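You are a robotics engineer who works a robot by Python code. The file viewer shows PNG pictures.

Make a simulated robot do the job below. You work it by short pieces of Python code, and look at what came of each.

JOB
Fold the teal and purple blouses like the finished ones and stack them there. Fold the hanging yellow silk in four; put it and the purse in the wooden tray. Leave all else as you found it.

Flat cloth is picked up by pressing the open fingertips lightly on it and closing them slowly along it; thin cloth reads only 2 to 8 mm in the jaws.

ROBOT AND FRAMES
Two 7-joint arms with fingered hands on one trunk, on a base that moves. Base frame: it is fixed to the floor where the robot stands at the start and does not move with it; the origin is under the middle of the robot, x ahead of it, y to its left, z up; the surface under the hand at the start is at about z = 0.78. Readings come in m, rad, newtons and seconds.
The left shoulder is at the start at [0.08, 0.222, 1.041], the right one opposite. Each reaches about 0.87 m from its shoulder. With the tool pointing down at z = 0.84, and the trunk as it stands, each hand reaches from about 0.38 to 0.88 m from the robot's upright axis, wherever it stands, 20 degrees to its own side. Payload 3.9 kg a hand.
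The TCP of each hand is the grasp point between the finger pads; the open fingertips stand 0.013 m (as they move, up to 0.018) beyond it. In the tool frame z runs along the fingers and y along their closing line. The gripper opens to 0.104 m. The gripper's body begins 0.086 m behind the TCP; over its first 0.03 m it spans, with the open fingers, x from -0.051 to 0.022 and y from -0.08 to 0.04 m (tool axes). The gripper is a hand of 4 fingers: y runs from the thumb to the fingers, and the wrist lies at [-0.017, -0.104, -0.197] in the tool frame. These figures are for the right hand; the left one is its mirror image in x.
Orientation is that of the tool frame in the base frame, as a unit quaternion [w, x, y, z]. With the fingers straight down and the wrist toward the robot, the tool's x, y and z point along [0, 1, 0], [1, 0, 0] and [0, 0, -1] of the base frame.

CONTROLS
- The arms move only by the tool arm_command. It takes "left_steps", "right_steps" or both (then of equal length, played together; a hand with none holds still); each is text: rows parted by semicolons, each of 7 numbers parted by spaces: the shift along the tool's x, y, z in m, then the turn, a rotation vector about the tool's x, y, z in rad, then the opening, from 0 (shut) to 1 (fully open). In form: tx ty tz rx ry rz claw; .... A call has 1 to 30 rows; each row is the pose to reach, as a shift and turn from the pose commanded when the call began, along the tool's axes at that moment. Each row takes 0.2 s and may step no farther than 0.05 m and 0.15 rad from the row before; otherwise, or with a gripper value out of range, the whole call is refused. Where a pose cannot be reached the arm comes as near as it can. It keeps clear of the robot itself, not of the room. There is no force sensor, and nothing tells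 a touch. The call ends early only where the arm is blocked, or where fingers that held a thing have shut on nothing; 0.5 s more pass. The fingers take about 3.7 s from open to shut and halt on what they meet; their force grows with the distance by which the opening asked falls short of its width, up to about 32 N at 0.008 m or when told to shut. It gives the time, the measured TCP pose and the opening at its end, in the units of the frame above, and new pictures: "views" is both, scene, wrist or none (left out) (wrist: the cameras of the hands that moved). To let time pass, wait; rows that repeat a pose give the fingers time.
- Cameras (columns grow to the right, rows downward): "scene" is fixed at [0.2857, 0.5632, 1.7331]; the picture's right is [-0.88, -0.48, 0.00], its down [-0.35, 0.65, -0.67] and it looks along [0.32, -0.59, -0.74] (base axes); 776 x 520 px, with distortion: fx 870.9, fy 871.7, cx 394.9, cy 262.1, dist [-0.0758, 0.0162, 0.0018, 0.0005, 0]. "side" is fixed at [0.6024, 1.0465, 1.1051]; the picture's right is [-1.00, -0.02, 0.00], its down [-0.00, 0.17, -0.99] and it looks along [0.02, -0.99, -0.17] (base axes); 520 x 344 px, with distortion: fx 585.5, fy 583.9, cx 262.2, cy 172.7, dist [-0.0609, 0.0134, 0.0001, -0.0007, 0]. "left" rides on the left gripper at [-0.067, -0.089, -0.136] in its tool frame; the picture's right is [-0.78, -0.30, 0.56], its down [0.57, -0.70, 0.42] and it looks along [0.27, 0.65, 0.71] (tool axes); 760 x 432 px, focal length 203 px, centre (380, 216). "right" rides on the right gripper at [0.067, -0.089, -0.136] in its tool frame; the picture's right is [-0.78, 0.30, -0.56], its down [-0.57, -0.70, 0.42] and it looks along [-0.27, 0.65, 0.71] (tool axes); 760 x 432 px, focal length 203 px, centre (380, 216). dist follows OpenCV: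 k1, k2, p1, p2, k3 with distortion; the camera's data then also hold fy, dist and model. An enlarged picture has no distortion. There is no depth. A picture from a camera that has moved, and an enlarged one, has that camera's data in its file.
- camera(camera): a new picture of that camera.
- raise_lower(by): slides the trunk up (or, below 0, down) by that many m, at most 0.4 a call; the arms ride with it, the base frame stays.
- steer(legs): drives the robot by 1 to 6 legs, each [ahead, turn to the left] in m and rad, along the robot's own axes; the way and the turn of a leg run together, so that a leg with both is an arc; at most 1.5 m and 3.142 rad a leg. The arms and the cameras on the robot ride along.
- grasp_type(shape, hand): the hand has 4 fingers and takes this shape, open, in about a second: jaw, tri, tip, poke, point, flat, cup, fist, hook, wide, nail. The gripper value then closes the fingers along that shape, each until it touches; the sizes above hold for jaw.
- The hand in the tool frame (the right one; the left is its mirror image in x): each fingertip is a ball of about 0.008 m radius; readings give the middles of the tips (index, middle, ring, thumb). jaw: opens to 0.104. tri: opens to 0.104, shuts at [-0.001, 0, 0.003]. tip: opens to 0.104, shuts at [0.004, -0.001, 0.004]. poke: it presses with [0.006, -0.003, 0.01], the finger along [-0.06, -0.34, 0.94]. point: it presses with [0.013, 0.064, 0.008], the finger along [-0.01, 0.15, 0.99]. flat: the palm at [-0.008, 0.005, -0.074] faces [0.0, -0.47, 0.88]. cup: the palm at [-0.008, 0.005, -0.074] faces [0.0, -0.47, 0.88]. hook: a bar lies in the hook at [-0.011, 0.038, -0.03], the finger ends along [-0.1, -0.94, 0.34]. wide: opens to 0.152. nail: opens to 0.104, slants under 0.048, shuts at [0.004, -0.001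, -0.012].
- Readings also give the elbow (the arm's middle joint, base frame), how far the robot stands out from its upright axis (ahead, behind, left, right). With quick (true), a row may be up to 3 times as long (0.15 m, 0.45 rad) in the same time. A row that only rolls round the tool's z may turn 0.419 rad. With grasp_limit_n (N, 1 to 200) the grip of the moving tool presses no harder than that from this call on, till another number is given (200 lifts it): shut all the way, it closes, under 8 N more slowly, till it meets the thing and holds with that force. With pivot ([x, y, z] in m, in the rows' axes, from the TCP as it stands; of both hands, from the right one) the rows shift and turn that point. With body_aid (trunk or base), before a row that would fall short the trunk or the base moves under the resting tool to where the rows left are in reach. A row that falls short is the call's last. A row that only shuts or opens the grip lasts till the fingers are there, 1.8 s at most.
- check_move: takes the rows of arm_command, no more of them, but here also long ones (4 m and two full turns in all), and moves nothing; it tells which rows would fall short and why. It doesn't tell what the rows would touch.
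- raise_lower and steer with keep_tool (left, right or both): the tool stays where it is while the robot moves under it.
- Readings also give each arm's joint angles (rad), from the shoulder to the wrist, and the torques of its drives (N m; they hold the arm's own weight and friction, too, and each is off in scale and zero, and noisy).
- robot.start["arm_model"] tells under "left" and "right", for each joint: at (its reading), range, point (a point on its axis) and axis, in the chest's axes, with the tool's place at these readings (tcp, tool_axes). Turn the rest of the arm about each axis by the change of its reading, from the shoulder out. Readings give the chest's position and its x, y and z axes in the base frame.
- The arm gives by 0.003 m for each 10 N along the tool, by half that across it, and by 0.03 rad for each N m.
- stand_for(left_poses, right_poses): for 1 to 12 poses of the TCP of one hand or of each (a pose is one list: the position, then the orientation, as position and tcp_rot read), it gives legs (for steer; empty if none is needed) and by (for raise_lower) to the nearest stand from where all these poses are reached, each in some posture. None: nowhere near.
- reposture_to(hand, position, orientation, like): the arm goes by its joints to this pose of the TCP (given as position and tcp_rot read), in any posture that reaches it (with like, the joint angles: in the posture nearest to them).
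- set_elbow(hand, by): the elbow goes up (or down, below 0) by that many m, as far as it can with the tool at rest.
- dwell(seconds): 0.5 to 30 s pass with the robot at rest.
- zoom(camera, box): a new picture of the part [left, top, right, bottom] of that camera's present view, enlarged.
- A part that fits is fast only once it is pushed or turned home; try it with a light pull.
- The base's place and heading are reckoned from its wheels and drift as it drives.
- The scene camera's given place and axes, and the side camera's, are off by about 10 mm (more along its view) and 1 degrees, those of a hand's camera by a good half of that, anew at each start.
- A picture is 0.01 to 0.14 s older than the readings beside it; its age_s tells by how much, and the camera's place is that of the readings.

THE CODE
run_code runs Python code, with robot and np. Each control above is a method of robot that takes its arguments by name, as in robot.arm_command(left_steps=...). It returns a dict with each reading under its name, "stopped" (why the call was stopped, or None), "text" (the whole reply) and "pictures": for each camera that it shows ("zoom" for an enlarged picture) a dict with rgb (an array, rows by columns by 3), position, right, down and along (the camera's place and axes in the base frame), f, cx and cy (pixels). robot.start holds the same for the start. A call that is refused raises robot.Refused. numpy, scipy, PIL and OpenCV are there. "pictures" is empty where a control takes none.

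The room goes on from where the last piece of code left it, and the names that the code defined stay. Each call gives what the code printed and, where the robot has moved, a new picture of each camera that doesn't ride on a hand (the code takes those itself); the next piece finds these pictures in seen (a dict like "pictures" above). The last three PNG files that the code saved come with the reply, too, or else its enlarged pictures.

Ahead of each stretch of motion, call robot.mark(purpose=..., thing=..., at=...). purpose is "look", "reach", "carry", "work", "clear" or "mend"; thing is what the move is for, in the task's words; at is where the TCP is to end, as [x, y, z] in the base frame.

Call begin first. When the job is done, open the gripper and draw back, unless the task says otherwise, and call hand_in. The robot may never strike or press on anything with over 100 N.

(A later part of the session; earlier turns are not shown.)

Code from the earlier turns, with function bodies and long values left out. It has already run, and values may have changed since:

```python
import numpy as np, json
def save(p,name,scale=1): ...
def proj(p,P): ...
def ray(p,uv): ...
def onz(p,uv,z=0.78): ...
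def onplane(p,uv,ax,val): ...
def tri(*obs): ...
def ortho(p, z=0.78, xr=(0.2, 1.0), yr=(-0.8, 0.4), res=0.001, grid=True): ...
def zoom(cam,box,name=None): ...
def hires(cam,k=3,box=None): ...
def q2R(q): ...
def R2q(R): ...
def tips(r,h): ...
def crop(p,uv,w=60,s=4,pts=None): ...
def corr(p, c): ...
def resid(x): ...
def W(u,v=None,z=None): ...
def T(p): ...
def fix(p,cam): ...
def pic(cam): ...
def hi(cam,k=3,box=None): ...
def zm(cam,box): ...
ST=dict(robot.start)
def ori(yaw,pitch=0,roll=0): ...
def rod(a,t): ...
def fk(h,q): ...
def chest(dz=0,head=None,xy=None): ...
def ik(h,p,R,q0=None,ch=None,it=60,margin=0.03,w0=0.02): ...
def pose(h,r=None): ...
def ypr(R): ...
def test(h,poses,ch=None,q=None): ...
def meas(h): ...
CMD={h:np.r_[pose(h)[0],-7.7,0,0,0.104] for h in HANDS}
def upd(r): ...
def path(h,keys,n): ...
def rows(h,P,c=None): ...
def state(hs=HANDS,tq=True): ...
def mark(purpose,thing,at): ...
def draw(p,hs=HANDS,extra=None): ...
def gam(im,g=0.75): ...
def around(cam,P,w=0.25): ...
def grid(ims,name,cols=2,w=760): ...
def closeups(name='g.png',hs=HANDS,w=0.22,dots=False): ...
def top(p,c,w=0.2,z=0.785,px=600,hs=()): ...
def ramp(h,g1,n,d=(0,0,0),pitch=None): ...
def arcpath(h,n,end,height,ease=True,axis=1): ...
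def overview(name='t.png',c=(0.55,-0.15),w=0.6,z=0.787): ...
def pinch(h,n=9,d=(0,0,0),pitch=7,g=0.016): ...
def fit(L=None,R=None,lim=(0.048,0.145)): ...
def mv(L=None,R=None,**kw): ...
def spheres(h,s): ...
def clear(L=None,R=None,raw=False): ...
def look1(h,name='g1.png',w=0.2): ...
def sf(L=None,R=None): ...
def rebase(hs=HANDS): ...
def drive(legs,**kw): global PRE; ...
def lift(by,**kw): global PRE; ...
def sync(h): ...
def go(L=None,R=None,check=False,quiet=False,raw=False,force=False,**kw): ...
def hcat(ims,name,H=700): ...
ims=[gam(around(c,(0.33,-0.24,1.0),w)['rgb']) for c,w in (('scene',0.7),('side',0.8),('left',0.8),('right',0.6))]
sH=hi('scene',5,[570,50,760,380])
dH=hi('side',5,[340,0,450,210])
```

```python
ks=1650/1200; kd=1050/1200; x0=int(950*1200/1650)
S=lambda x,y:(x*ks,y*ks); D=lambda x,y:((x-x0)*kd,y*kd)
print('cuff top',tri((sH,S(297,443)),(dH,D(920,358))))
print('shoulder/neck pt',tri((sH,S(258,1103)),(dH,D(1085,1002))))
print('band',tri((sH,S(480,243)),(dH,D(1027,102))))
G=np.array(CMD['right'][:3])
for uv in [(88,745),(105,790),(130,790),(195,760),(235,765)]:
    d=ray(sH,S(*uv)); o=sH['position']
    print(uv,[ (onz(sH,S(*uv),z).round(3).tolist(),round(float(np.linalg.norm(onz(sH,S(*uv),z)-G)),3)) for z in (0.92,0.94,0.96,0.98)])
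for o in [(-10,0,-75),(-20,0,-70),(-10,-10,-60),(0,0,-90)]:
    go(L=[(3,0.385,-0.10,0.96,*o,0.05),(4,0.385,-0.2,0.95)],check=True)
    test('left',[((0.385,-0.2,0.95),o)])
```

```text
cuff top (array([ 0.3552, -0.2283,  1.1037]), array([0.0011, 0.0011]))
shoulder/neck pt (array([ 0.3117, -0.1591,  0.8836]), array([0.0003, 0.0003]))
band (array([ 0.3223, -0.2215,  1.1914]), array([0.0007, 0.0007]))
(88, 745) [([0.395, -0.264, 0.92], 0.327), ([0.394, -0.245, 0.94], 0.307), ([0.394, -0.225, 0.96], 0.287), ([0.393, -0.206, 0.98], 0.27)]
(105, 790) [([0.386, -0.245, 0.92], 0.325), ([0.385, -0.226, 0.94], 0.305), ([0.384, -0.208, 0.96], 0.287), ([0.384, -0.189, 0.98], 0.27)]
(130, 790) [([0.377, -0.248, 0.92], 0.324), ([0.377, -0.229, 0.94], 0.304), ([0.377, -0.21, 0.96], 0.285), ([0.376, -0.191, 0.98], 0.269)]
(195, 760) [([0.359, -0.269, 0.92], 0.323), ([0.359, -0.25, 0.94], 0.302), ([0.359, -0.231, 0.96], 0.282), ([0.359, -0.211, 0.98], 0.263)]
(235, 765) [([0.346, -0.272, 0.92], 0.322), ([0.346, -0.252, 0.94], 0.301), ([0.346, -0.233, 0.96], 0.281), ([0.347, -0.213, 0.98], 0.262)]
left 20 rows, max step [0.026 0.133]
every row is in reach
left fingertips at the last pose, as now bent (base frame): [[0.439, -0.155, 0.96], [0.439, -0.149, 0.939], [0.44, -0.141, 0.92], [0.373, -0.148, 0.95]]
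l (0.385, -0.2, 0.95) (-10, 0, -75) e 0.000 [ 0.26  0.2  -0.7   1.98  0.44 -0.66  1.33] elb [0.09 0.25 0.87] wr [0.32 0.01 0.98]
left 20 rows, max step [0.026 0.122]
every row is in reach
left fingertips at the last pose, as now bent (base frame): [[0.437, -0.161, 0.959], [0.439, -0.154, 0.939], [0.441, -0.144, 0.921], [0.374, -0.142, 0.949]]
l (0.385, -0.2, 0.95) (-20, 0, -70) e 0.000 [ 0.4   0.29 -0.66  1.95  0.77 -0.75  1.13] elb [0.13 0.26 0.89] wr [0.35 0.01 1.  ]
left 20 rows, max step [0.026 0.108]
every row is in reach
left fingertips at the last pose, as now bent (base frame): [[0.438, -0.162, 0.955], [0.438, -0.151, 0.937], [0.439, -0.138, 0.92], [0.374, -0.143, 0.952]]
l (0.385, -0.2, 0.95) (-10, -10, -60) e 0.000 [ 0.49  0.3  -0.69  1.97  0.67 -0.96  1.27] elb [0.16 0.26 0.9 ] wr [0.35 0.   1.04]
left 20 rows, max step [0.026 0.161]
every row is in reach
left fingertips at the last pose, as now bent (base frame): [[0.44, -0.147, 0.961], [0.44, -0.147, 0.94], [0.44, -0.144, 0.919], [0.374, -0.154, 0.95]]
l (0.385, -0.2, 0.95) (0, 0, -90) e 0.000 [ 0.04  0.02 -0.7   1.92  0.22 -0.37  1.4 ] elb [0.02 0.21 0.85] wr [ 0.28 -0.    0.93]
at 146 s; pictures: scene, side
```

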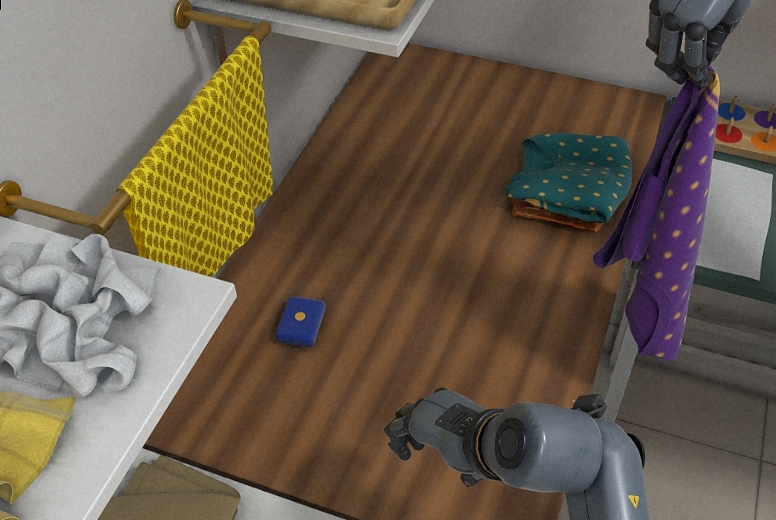

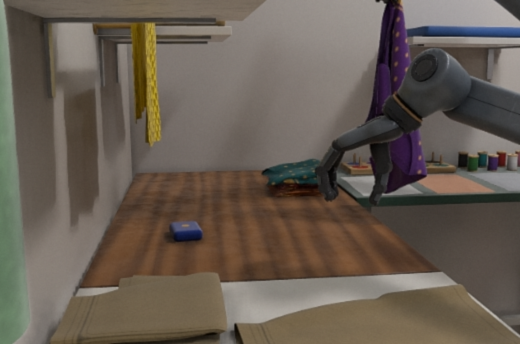

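```python
mark('reach','purple blouse',(0.387,-0.23,0.968))
mv(L=[(2.2,0.412,-0.155,0.985,-25,0,-70,0.05)])
C=np.array([0.387,-0.225,0.955])
pl=around('left',C,0.3); ps=around('scene',C,0.25); pd=around('side',C,0.25)
grid([gam(draw(p,['left'],C[None])) for p in (pl,ps,pd)]+[gam(pic('left')['rgb'])],'g6.png')
```

```text
l pos [ 0.4098 -0.1554  0.9857] ypr [-26.6   1.3 -69.6] gap 0.0488 err [-2.2 -0.4  0.7] [-1.6  1.3  0.4] tipz [0.9938 0.9738 0.9557 0.9846]
   q [ 0.47  0.39 -0.5   1.96  1.1  -0.87  0.95] tq [15.18, 0.13, 2.35, 4.61, -0.49, 1.5, -0.21] elb [0.16 0.29 0.91]
at 149 s; pictures: scene, side, g6.png
```

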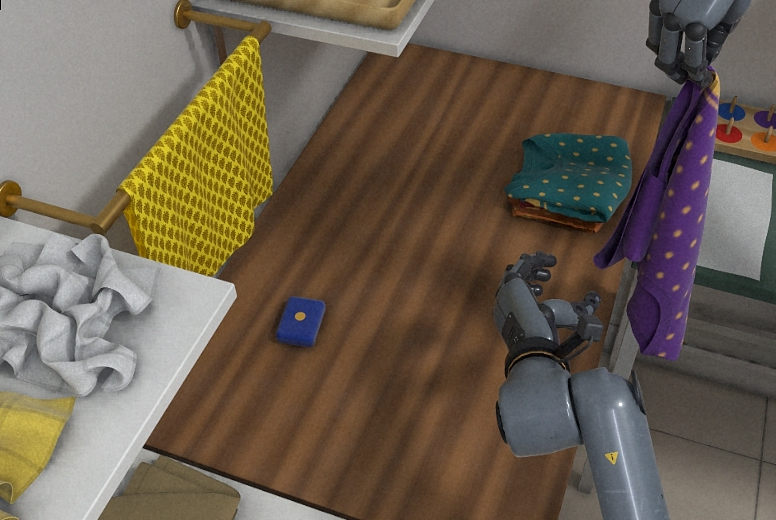

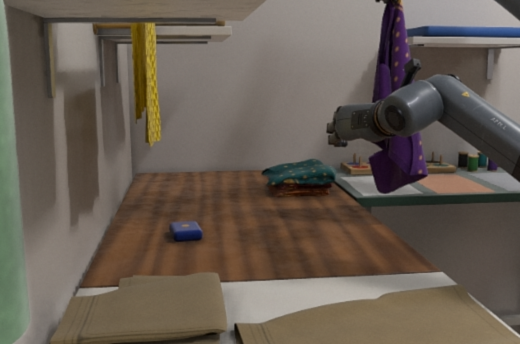

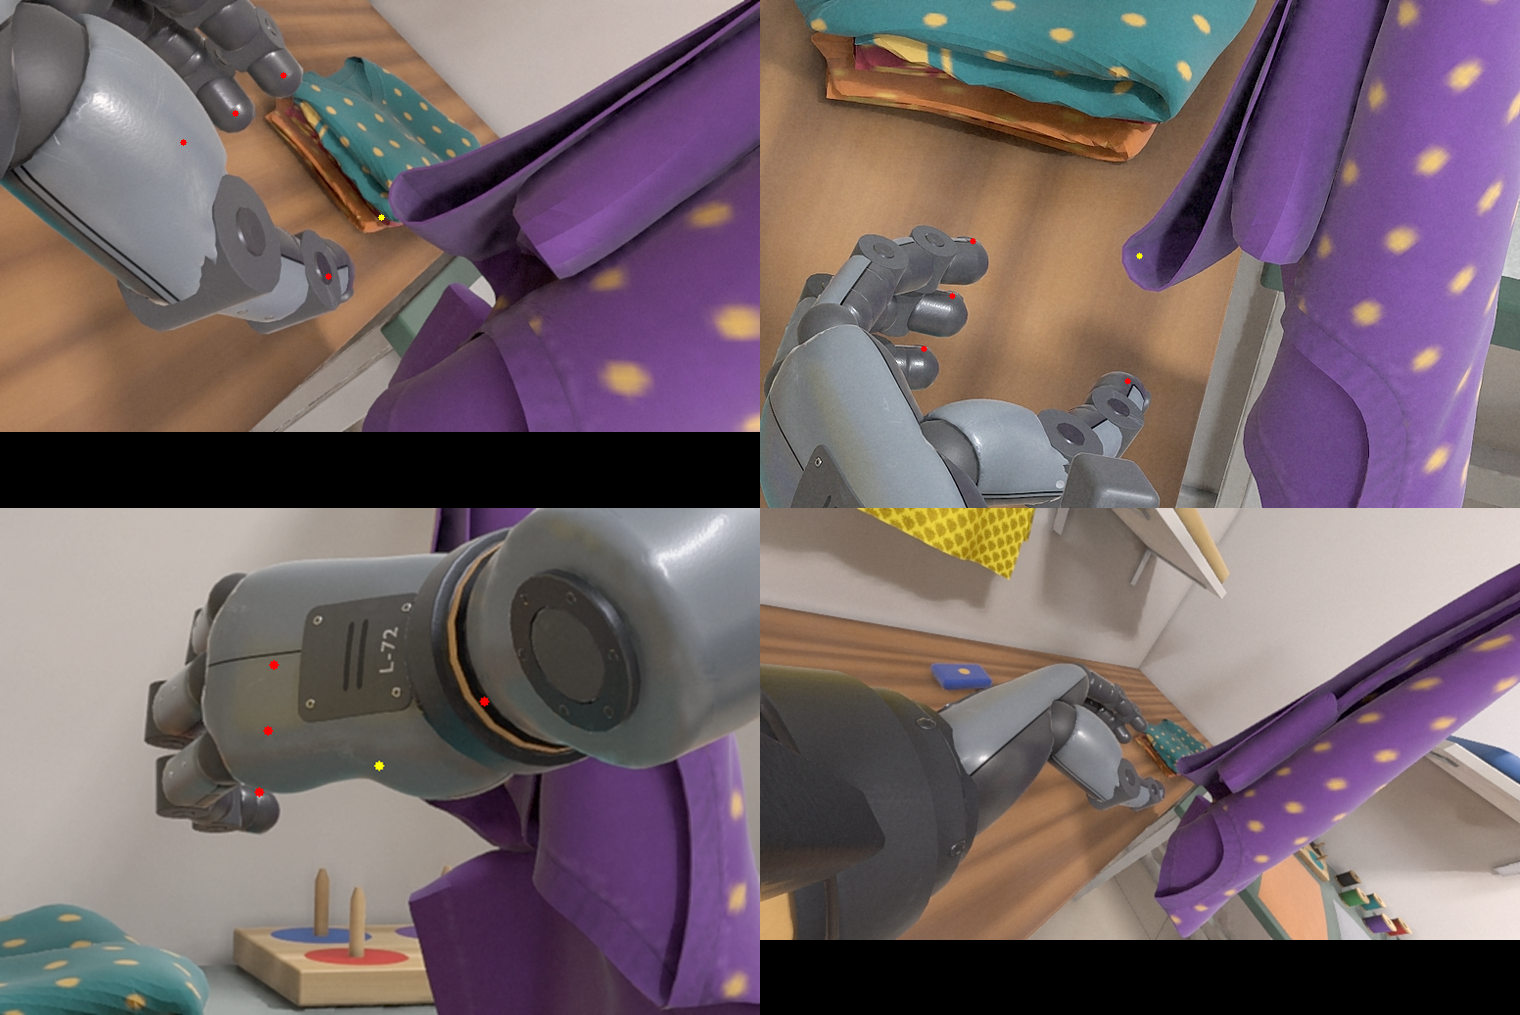

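```python
k=776/760; Sx=lambda x,y:((x-760)*k,y*k)
for n,a,b in [('U outer',(390,190),(1123,257)),('U bottom',(398,220),(1146,290)),('U inner',(425,220),(1163,290)),('sleeve bot',(558,278),(1285,263)),('sleeve l',(514,208),(1233,240)),('dot',(626,378),(1366,313)),('dot2',(710,213),(1400,240)),('index',(277,72),(968,260)),('thumb',(326,265),(1124,393))]:
    X,r=tri((pl,a),(ps,Sx(*b))); Rm=ori(*meas('left')[3:6]); print(n,X,r,'tool',(Rm.T@(X-meas('left')[:3])).round(3))
print(T(tips(ST,'left')).round(3))
# hem edge curves: epipolar samples
for b in [(1170,200),(1200,160),(1230,110),(1195,245),(1222,190)]:
    o=ps['position']; d=ray(ps,Sx(*b)); pts=[onz(ps,Sx(*b),z) for z in (0.96,0.98,1.0,1.02,1.04)]
    print(b,[(p.round(3).tolist(),proj(pl,p)[0].round().tolist()) for p in pts])
```

```text
U outer [ 0.3899 -0.1955  0.9839] [0.0009 0.0009] tool [-0.014 -0.001  0.043]
U bottom [ 0.3801 -0.1783  0.9897] [0.0008 0.0008] tool [-0.016 -0.017  0.03 ]
U inner [ 0.3748 -0.1669  1.0036] [0.0008 0.0008] tool [-0.026 -0.027  0.017]
sleeve bot [ 0.3421 -0.1794  1.0151] [0.0004 0.0004] tool [-0.046 -0.051  0.037]
sleeve l [ 0.3603 -0.1803  1.019 ] [0.0012 0.0012] tool [-0.047 -0.034  0.029]
dot [ 0.3169 -0.1694  1.0142] [0.0013 0.0013] tool [-0.046 -0.078  0.039]
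dot2 [ 0.325  -0.1682  1.0533] [0.0124 0.0124] tool [-0.081 -0.071  0.021]
index [ 0.4349 -0.1639  0.9996] [0.0011 0.0011] tool [-0.012  0.026 -0.008]
thumb [ 0.3787 -0.1182  1.0075] [0.0004 0.0004] tool [-0.014 -0.044 -0.027]
[[ 0.437 -0.176  0.994]
 [ 0.439 -0.17   0.974]
 [ 0.444 -0.16   0.956]
 [ 0.379 -0.143  0.985]]
(1170, 200) [([0.382, -0.249, 0.96], [422.0, 201.0]), ([0.382, -0.229, 0.98], [436.0, 187.0]), ([0.381, -0.209, 1.0], [453.0, 169.0]), ([0.381, -0.189, 1.02], [476.0, 145.0]), ([0.38, -0.17, 1.04], [506.0, 114.0])]
(1200, 160) [([0.376, -0.271, 0.96], [451.0, 197.0]), ([0.376, -0.251, 0.98], [466.0, 183.0]), ([0.376, -0.23, 1.0], [486.0, 166.0]), ([0.375, -0.21, 1.02], [510.0, 144.0]), ([0.375, -0.189, 1.04], [542.0, 115.0])]
(1230, 110) [([0.371, -0.298, 0.96], [480.0, 189.0]), ([0.371, -0.277, 0.98], [496.0, 175.0]), ([0.371, -0.256, 1.0], [516.0, 159.0]), ([0.37, -0.235, 1.02], [541.0, 138.0]), ([0.37, -0.214, 1.04], [574.0, 112.0])]
(1195, 245) [([0.371, -0.231, 0.96], [425.0, 238.0]), ([0.37, -0.212, 0.98], [440.0, 226.0]), ([0.37, -0.193, 1.0], [460.0, 210.0]), ([0.37, -0.173, 1.02], [485.0, 190.0]), ([0.369, -0.154, 1.04], [521.0, 162.0])]
(1222, 190) [([0.367, -0.259, 0.96], [457.0, 222.0]), ([0.367, -0.239, 0.98], [474.0, 210.0]), ([0.366, -0.219, 1.0], [495.0, 195.0]), ([0.366, -0.199, 1.02], [522.0, 175.0]), ([0.366, -0.179, 1.04], [558.0, 148.0])]
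at 149 s; pictures: none, as the robot has not moved
```

```python
mv(L=[(0.6,0.401,-0.185,0.975,-25,0,-70,0.04),(1.4,0.384,-0.226,0.974,-25,0,-70,0.04)])
def three(h='left',name='g.png',w=0.16,cams=('scene','side')):
    P=pose(h)[0]; ps_=[around(h,P,w)]+[around(c,P,w) for c in cams]
    grid([gam(draw(p,[h])) for p in ps_],name); return ps_
_=three('left','g7.png',0.16,('scene','side','right'))
```

```text
l pos [ 0.3818 -0.2262  0.9743] ypr [-26.5   1.3 -69.5] gap 0.0405 err [-2.2 -0.2  0.3] [-1.5  1.3  0.5] tipz [0.9815 0.9632 0.9441 0.9723]
   q [ 0.5   0.24 -0.64  1.9   0.87 -0.81  1.06] tq [14.68, -2.52, 1.58, 5.38, -0.72, 1.52, -0.15] elb [0.16 0.24 0.9 ]
at 151 s; pictures: scene, side, g7.png
```

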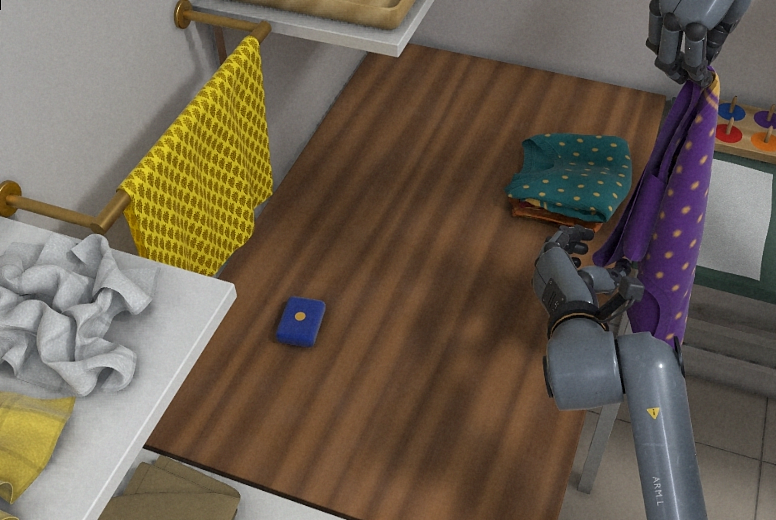

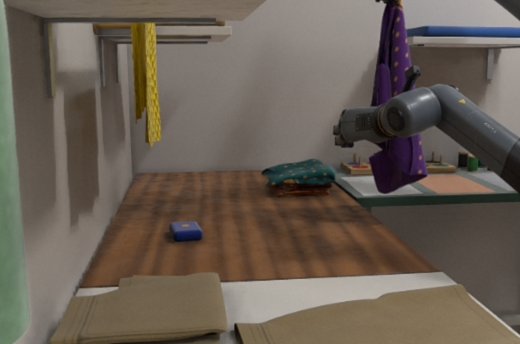

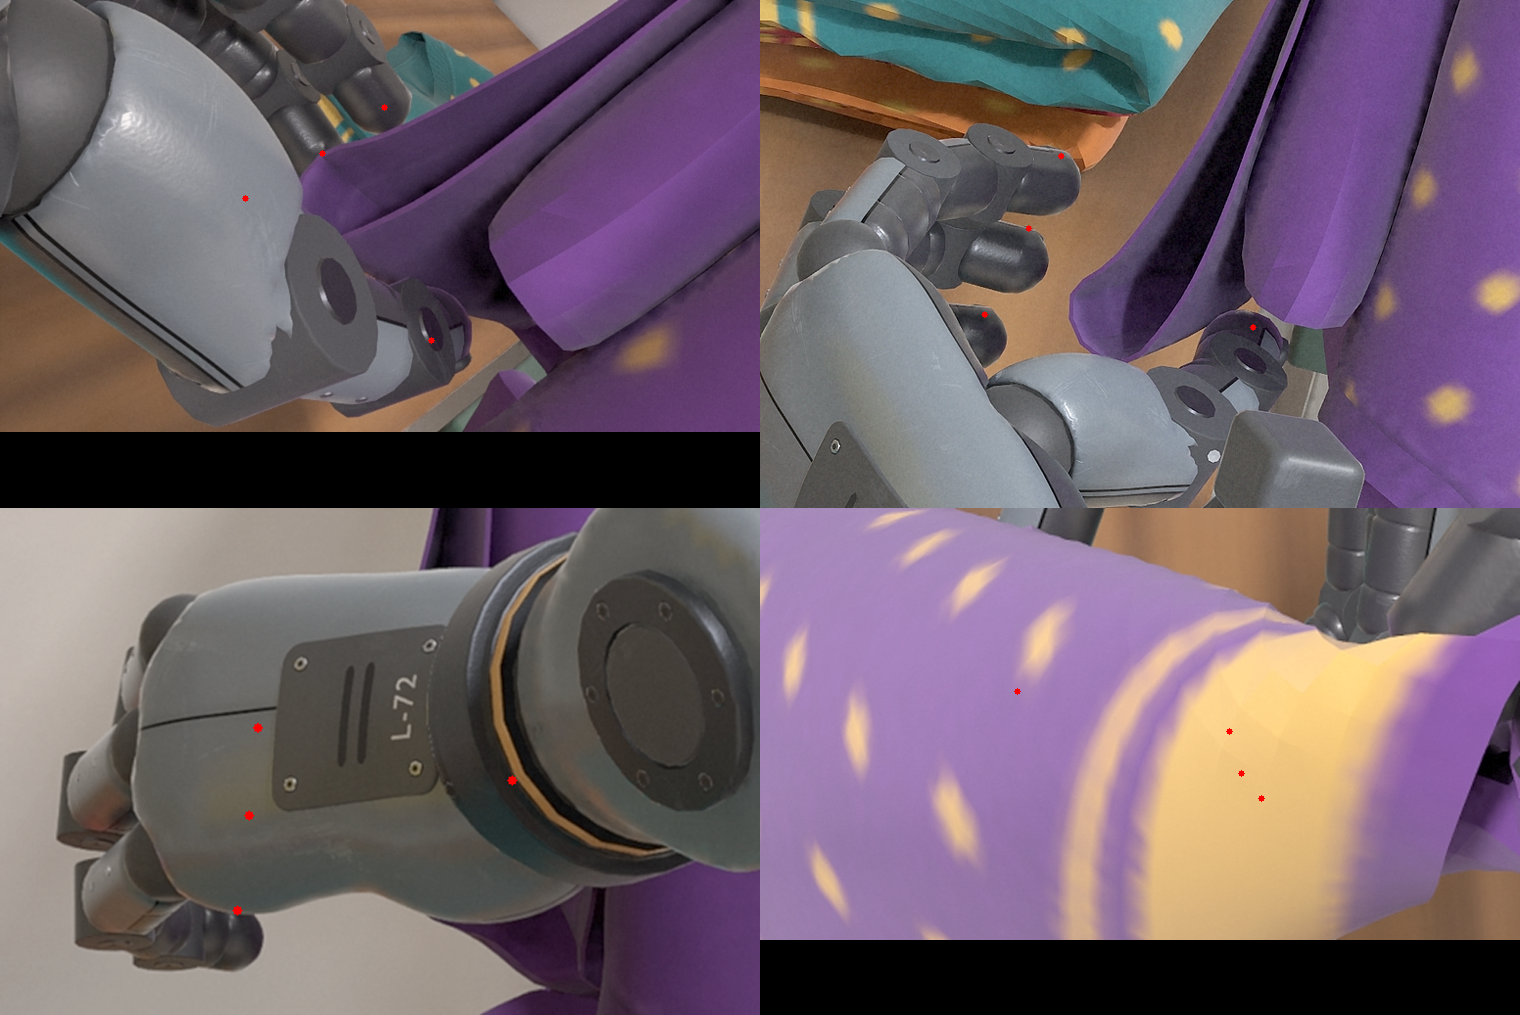

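```python
pl2,ps2=_[0],_[1]
m=meas('left'); Rm=ori(*m[3:6])
for n,a,b,c in [('U outer',(390,188),(304,178),(1070,305)),('U top',(399,175),(325,148),(1083,277)),('sleeve bot',(558,278),(560,352),(1310,327)),('sleeve l',(514,208),(490,232),(1243,245)),('dot',(626,378),(645,350),(1447,404)),('dot',(608,279),(645,350),(1350,392))]:
    X,r=tri((pl,a),(pl2,b)); X2,r2=tri((pl2,b),(ps2,Sx(*c))); print(n,X,r,'tool',(Rm.T@(X-m[:3])).round(3),'|',X2,r2,(Rm.T@(X2-m[:3])).round(3))
```

```text
U outer [ 0.3911 -0.2029  0.9819] [0.0017 0.0017] tool [ 0.002 -0.002 -0.026] | [ 0.3926 -0.2025  0.9822] [0.0015 0.0015] [ 0.002 -0.    -0.027]
U top [ 0.3927 -0.2062  0.9869] [0.0024 0.0024] tool [-0.004  0.001 -0.026] | [ 0.3913 -0.1995  0.9936] [0.0009 0.0009] [-0.008 -0.003 -0.033]
sleeve bot [ 0.3395 -0.1944  1.0082] [0.0005 0.0005] tool [-0.028 -0.052 -0.022] | [ 0.343  -0.1675  1.0269] [0.0026 0.0026] [-0.037 -0.06  -0.053]
sleeve l [ 0.36   -0.1997  1.01  ] [0.0006 0.0006] tool [-0.029 -0.031 -0.026] | [ 0.3617 -0.2097  1.0028] [0.0005 0.0005] [-0.025 -0.025 -0.016]
dot [ 0.3362 -0.1279  1.0468] [0.0098 0.0098] tool [-0.044 -0.083 -0.091] | [ 0.3287 -0.1311  1.0549] [0.0099 0.0099] [-0.054 -0.088 -0.088]
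dot [ 0.3328 -0.1929  1.0197] [0.0007 0.0007] tool [-0.04  -0.058 -0.025] | [ 0.338  -0.1199  1.0622] [0.0015 0.0015] [-0.056 -0.084 -0.104]
at 151 s; pictures: none, as the robot has not moved
```

```python
P=ramp('left',0.016,4,(-0.002,0.002,0.006)); e=P[-1].copy(); e[6]=0
go(L=P+[e]*2,raw=True)
print(ST['left_fingertips'])
_=three('left','g8.png',0.16,('scene',))
```

```text
l pos [ 0.3801 -0.224   0.9809] ypr [-26.5   1.3 -69.5] gap 0.0 err [-1.9  0.   0.9] [-1.5  1.3  0.5] tipz [0.9856 0.9689 0.9538 0.9776]
   q [ 0.5   0.24 -0.64  1.91  0.87 -0.83  1.07] tq [14.93, -2.17, 1.78, 4.71, -0.63, 1.35, -0.15] elb [0.16 0.24 0.9 ]
[[-0.0072, 0.0056, 0.0059], [0.0113, 0.0037, 0.004], [0.0292, 0.0005, -0.0007], [0.002, -0.0064, 0.0039]]
at 154 s; pictures: scene, side, g8.png
```

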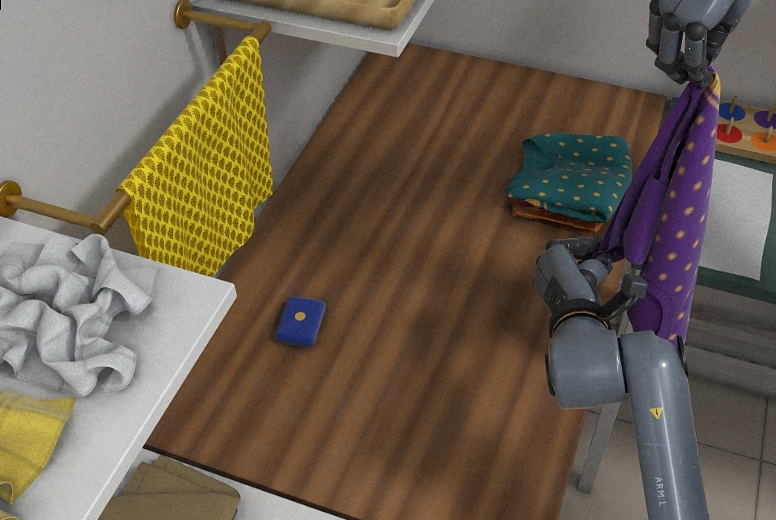

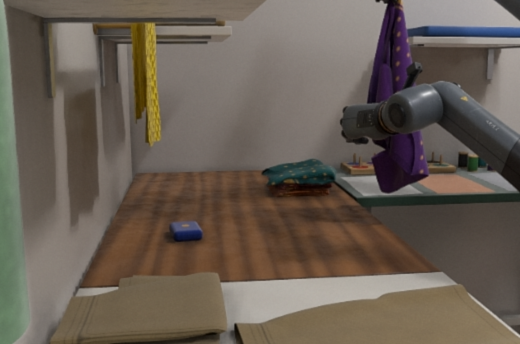

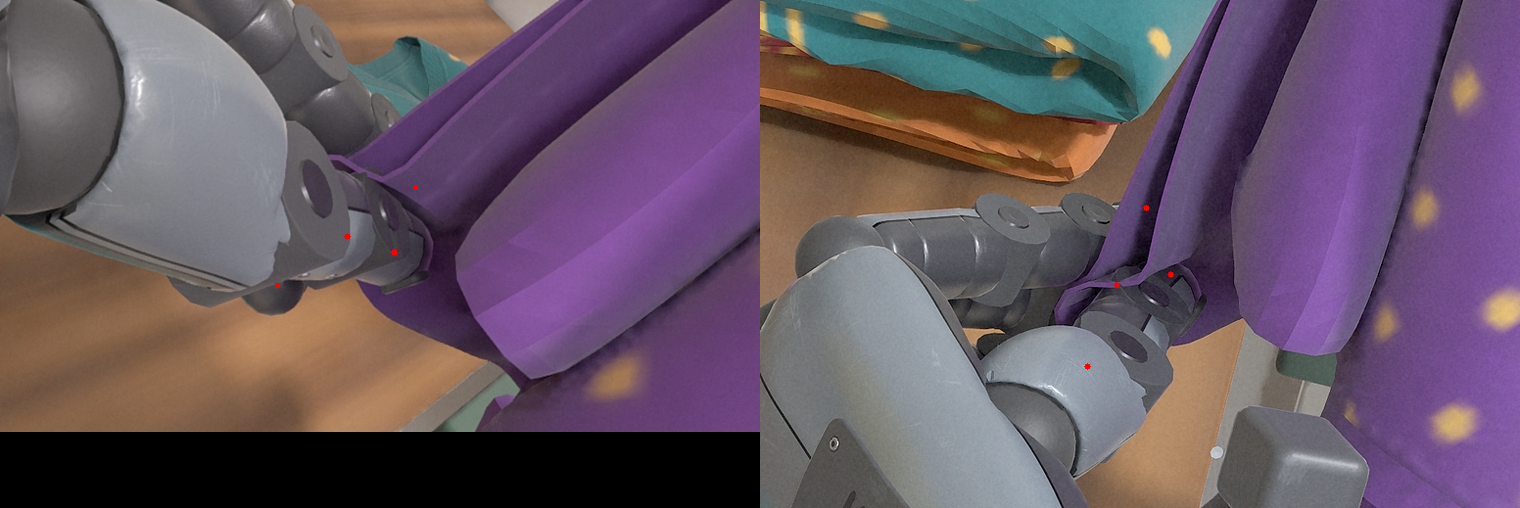

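```python
P0=pose('right')[0]
a=around('right',P0,0.12); b=around('scene',P0-[0,0,0.02],0.16); c=around('left',P0-[0,0,0.04],0.25)
grid([gam(draw(p,['right'])) for p in (a,b,c)],'g9.png')
def sm(t): return t*t*(3-2*t)
def spread(n,Rend,Lend_o,dist=0.262,Rs=None):
    L0,R0=CMD['left'].copy(),CMD['right'].copy(); d0=L0[:3]-R0[:3]; r0=np.linalg.norm(d0); d0/=r0; d1=np.array([0,1.,0])
    om=np.arccos(d0@d1); Ls=[];Rs=[]
    for i in range(1,n+1):
        t=i/n; s=0.6*t+0.4*sm(t); R=R0+(np.r_[Rend,0]-R0)*s
        d=(np.sin((1-s)*om)*d0+np.sin(s*om)*d1)/np.sin(om); r=r0+(dist-r0)*s-0.02*np.sin(np.pi*s)
        L=L0.copy(); L[:3]=R[:3]+r*d; L[3:6]=L0[3:6]+(np.array(Lend_o)-L0[3:6])*s
        Ls.append(L); Rs.append(R)
    return Ls,Rs
for y in (205,190):
    Ls,Rs=spread(24,(0.30,-0.285,1.13,y,-37,0),(-15,-15,-5))
    go(Ls,Rs,raw=True,check=True); clear(Ls,Rs,raw=True)
```

```text
left 24 rows, max step [0.014 0.058]
right 24 rows, max step [0.006 0.132]
every row is in reach
left fingertips at the last pose, as now bent (base frame): [[0.3, 0.01, 1.124], [0.301, 0.028, 1.123], [0.302, 0.047, 1.127], [0.291, 0.02, 1.127]]
right fingertips at the last pose, as now bent (base frame): [[0.336, -0.249, 1.125], [0.324, -0.235, 1.122], [0.316, -0.218, 1.127], [0.329, -0.242, 1.131]]
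hand-hand clearance mm [171, 172, 172, 169, 167, 166, 165, 160, 155, 151, 145, 141, 139, 140, 144, 149, 156, 159, 162, 164, 163, 163, 161, 158]
left 24 rows, max step [0.014 0.058]
right 24 rows, max step [0.006 0.119]
every row is in reach
left fingertips at the last pose, as now bent (base frame): [[0.3, 0.01, 1.124], [0.301, 0.028, 1.123], [0.302, 0.047, 1.127], [0.291, 0.02, 1.127]]
right fingertips at the last pose, as now bent (base frame): [[0.334, -0.25, 1.125], [0.326, -0.233, 1.122], [0.323, -0.214, 1.127], [0.329, -0.241, 1.131]]
hand-hand clearance mm [171, 172, 172, 169, 167, 165, 164, 163, 158, 153, 146, 141, 138, 137, 138, 141, 146, 152, 153, 155, 156, 154, 153, 149]
at 155 s; pictures: scene, side, g9.png
```

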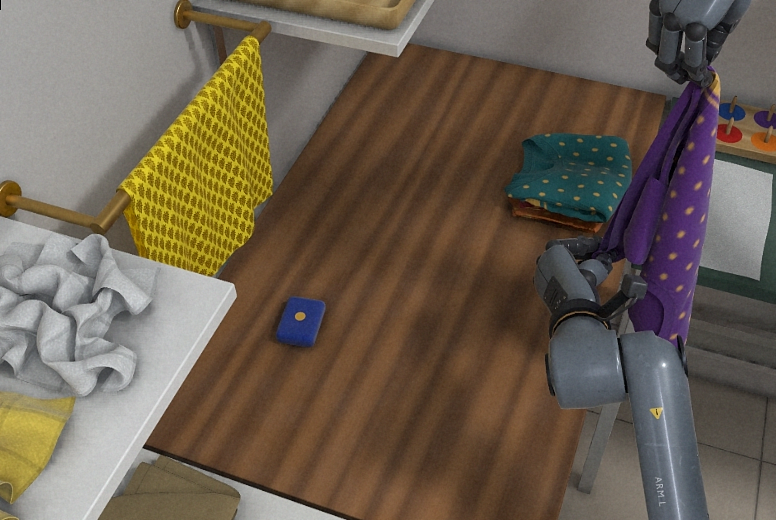

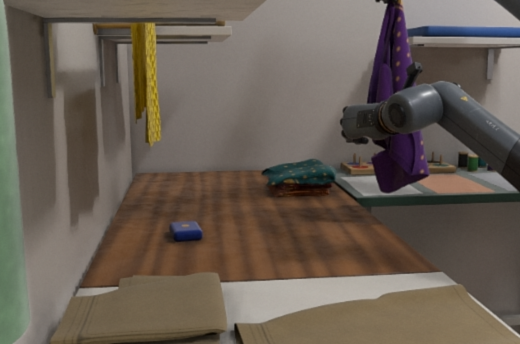

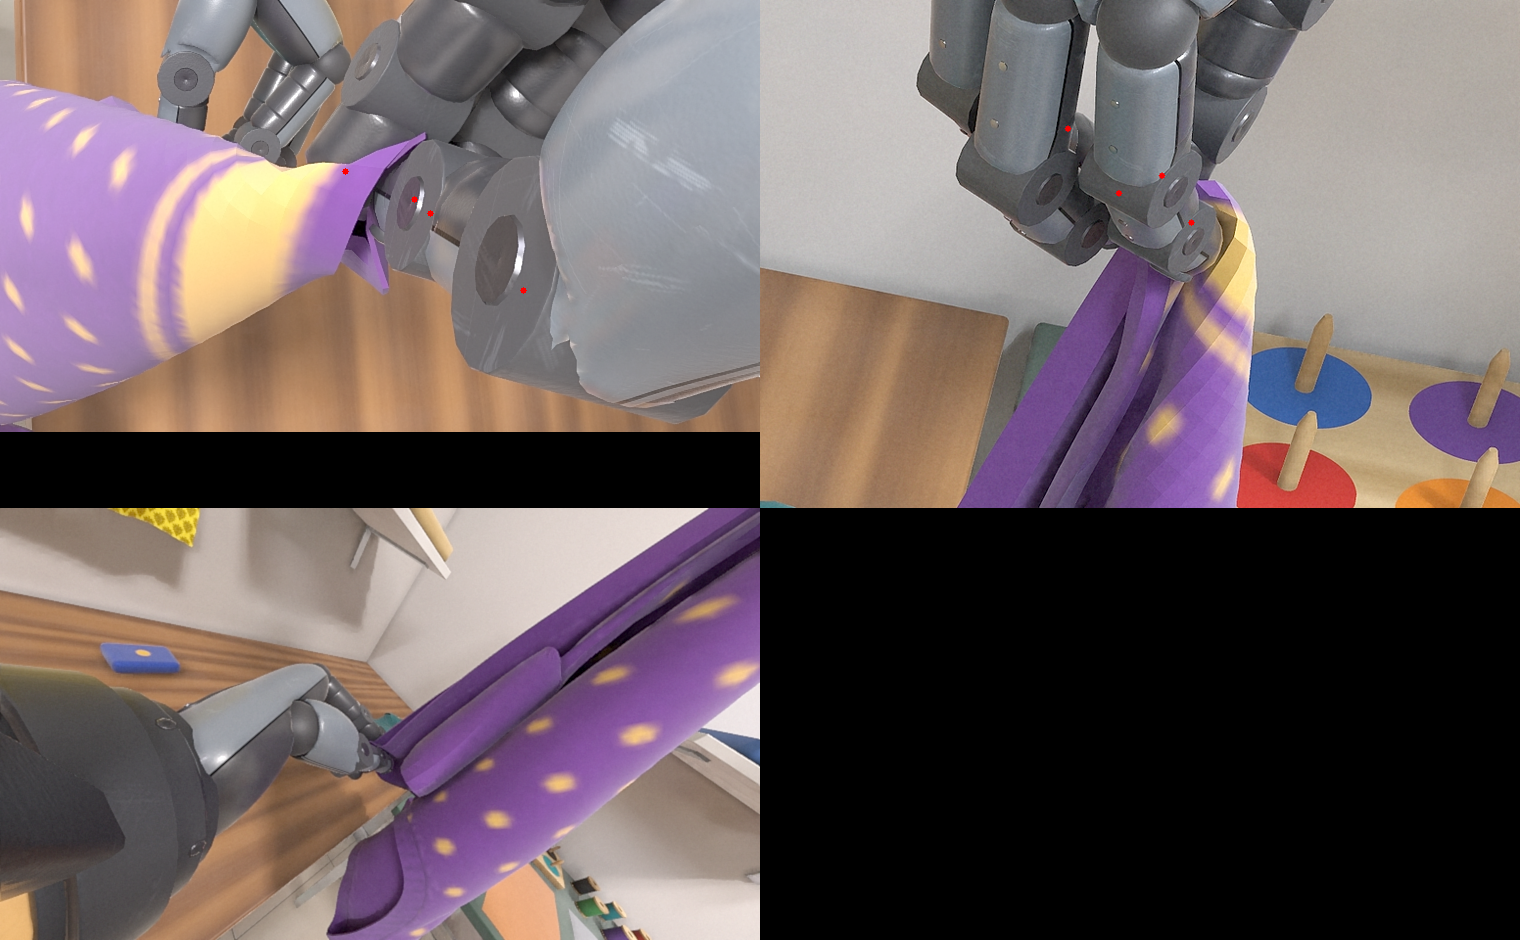

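```python
mark('work','purple blouse',(0.30,-0.025,1.14))
Ls,Rs=spread(23,(0.30,-0.285,1.14,200,-37,0),(-15,-15,-5),dist=0.258)
go(Ls,Rs,raw=True)
def four(P,name,ws=(0.7,0.8,0.8,0.8)):
    pp=[around(c,P,w) for c,w in zip(('scene','side','left','right'),ws)]
    grid([gam(p['rgb']) for p in pp],name); return pp
pp=four((0.3,-0.15,1.0),'g.png')
```

```text
l pos [ 0.2972 -0.0259  1.1393] ypr [-15.4 -14.7  -5.1] gap 0.0 err [-2.8  1.1 -0.7] [-0.4  0.3 -0.1] tipz [1.1338 1.1335 1.1373 1.1365]
   q [ 1.41  0.89 -0.65  2.26  1.59 -1.89  1.49] tq [15.99, 4.16, 3.94, -2.6, -1.52, 0.33, -0.16] elb [0.27 0.33 1.18]
r pos [ 0.2996 -0.2844  1.1404] ypr [-160.   -37.1   -0. ] gap 0.0 err [-0.4  0.6  0.4] [ 0.  -0.1 -0. ] tipz [1.1452 1.1281 1.1375 1.1388]
   q [-0.78  2.16  1.37  2.07  2.24 -1.71 -2.72] tq [8.87, 2.1, 5.06, -3.12, -1.15, 0.04, 0.05] elb [-0.04 -0.45  1.29]
at 160 s; pictures: scene, side, g.png
```

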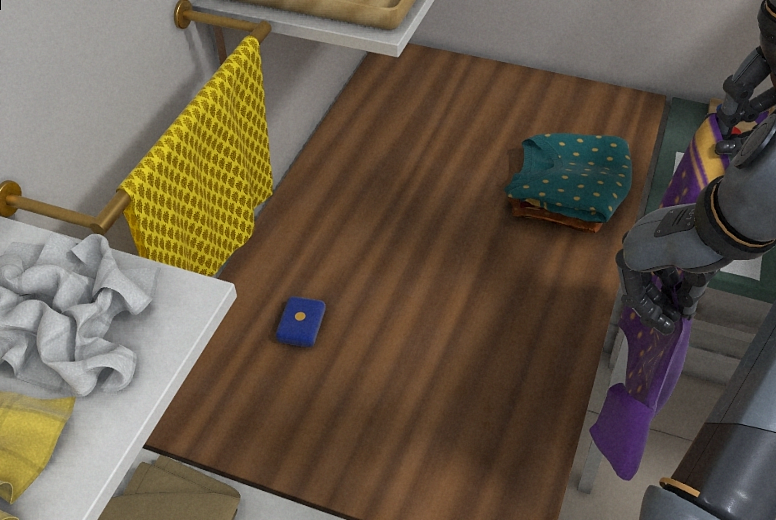

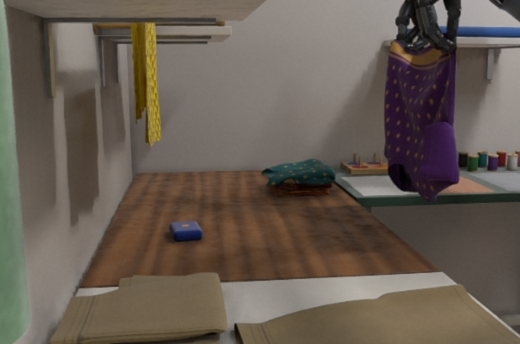

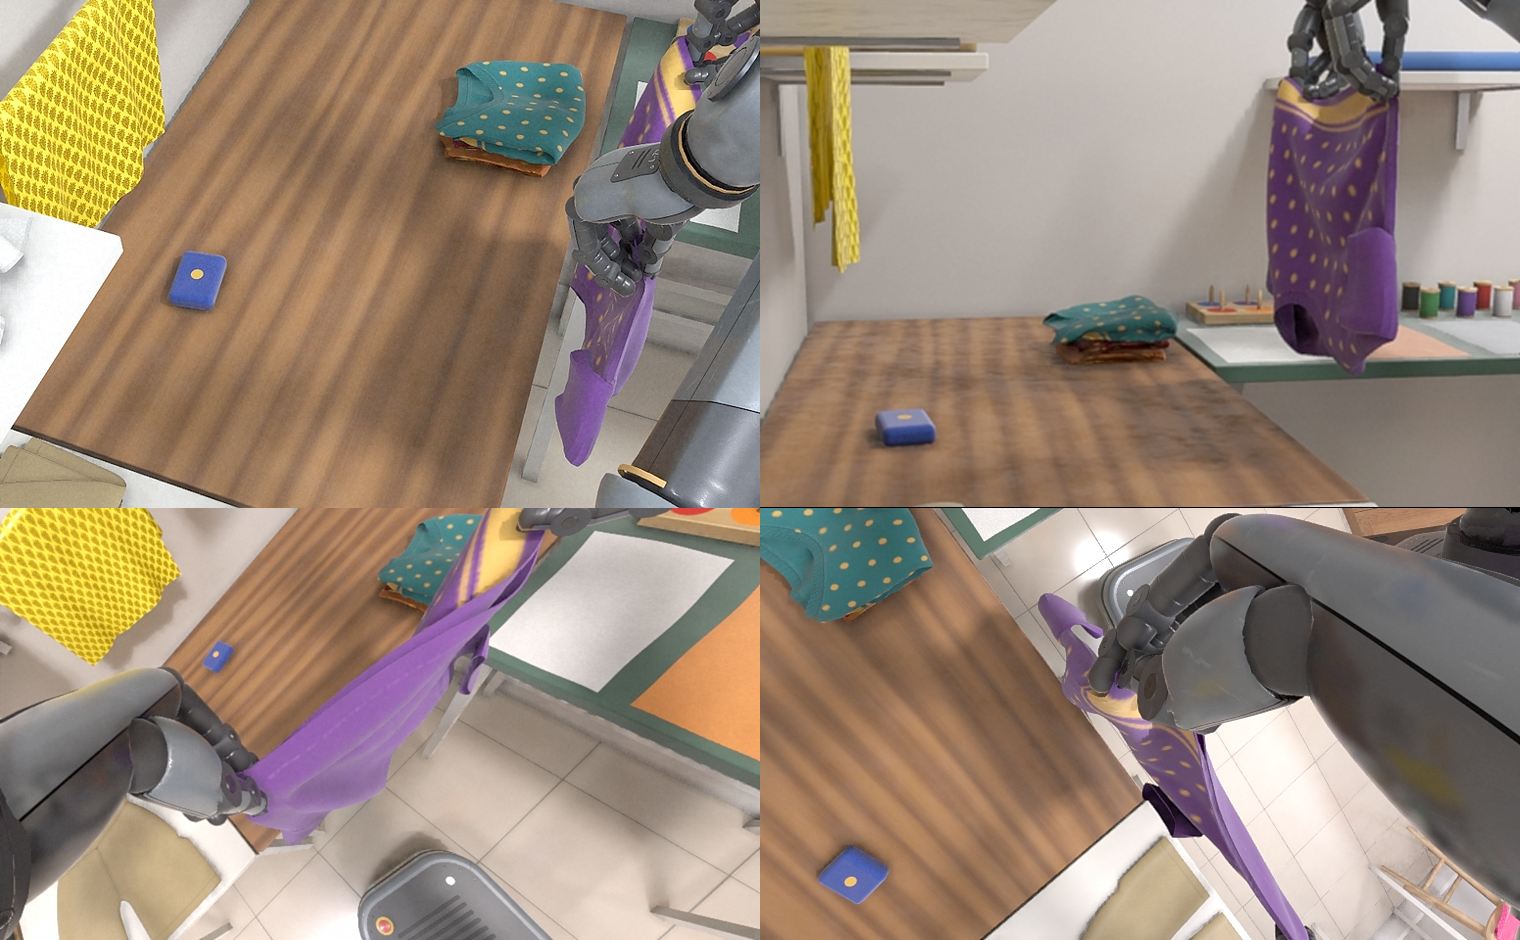

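```python
print(ST['right_fingertips'],ST['left_fingertips'])
PR=pose('right')[0]; PL=pose('left')[0]
pp=[around('right',PR,0.2),around('scene',PR,0.2),around('left',PR,0.2),around('side',PR-[0,0,0.02],0.25),around('left',PL,0.2),around('right',PL,0.3)]
grid([gam(p['rgb']) for p in pp],'g2.png')
```

```text
[[0.0061, -0.0056, -0.0018], [-0.0112, 0.0128, 0.0058], [-0.0295, 0.0031, 0.0013], [-0.0046, 0.0078, -0.0039]] [[-0.007, 0.0059, 0.0048], [0.0113, 0.0037, 0.004], [0.0292, 0.0005, -0.0007], [0.0006, -0.0058, 0.0044]]
at 162 s; pictures: g2.png
```

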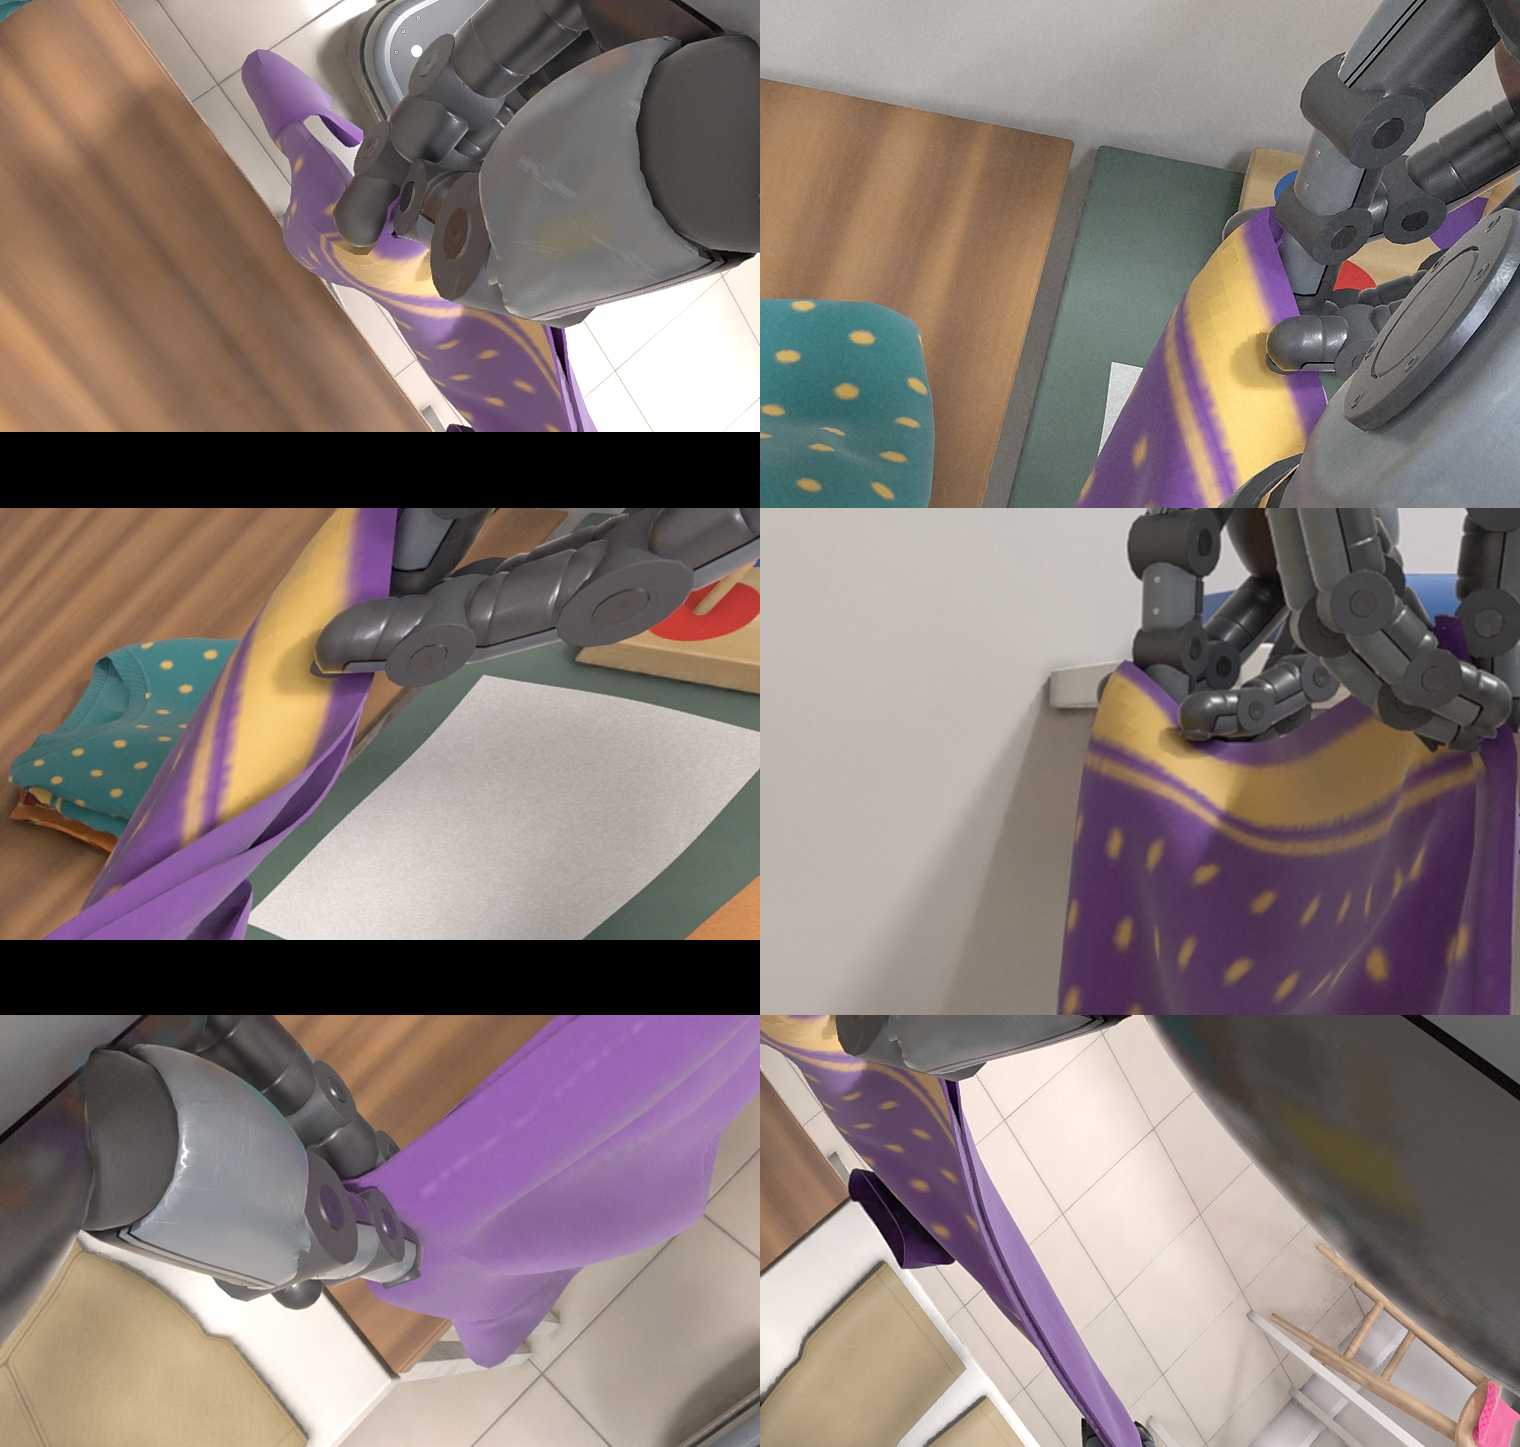

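```python
PA=np.array([0.30,0.03,0.90]); PB=np.array([0.30,-0.33,0.90])
pp=[around('right',PA,0.3),around('scene',PA,0.3),around('side',PA,0.3),around('right',PB,0.3),around('left',PB,0.3),around('left',PA,0.3)]
grid([gam(p['rgb']) for p in pp],'g3.png')
```

```text
at 162 s; pictures: g3.png
```

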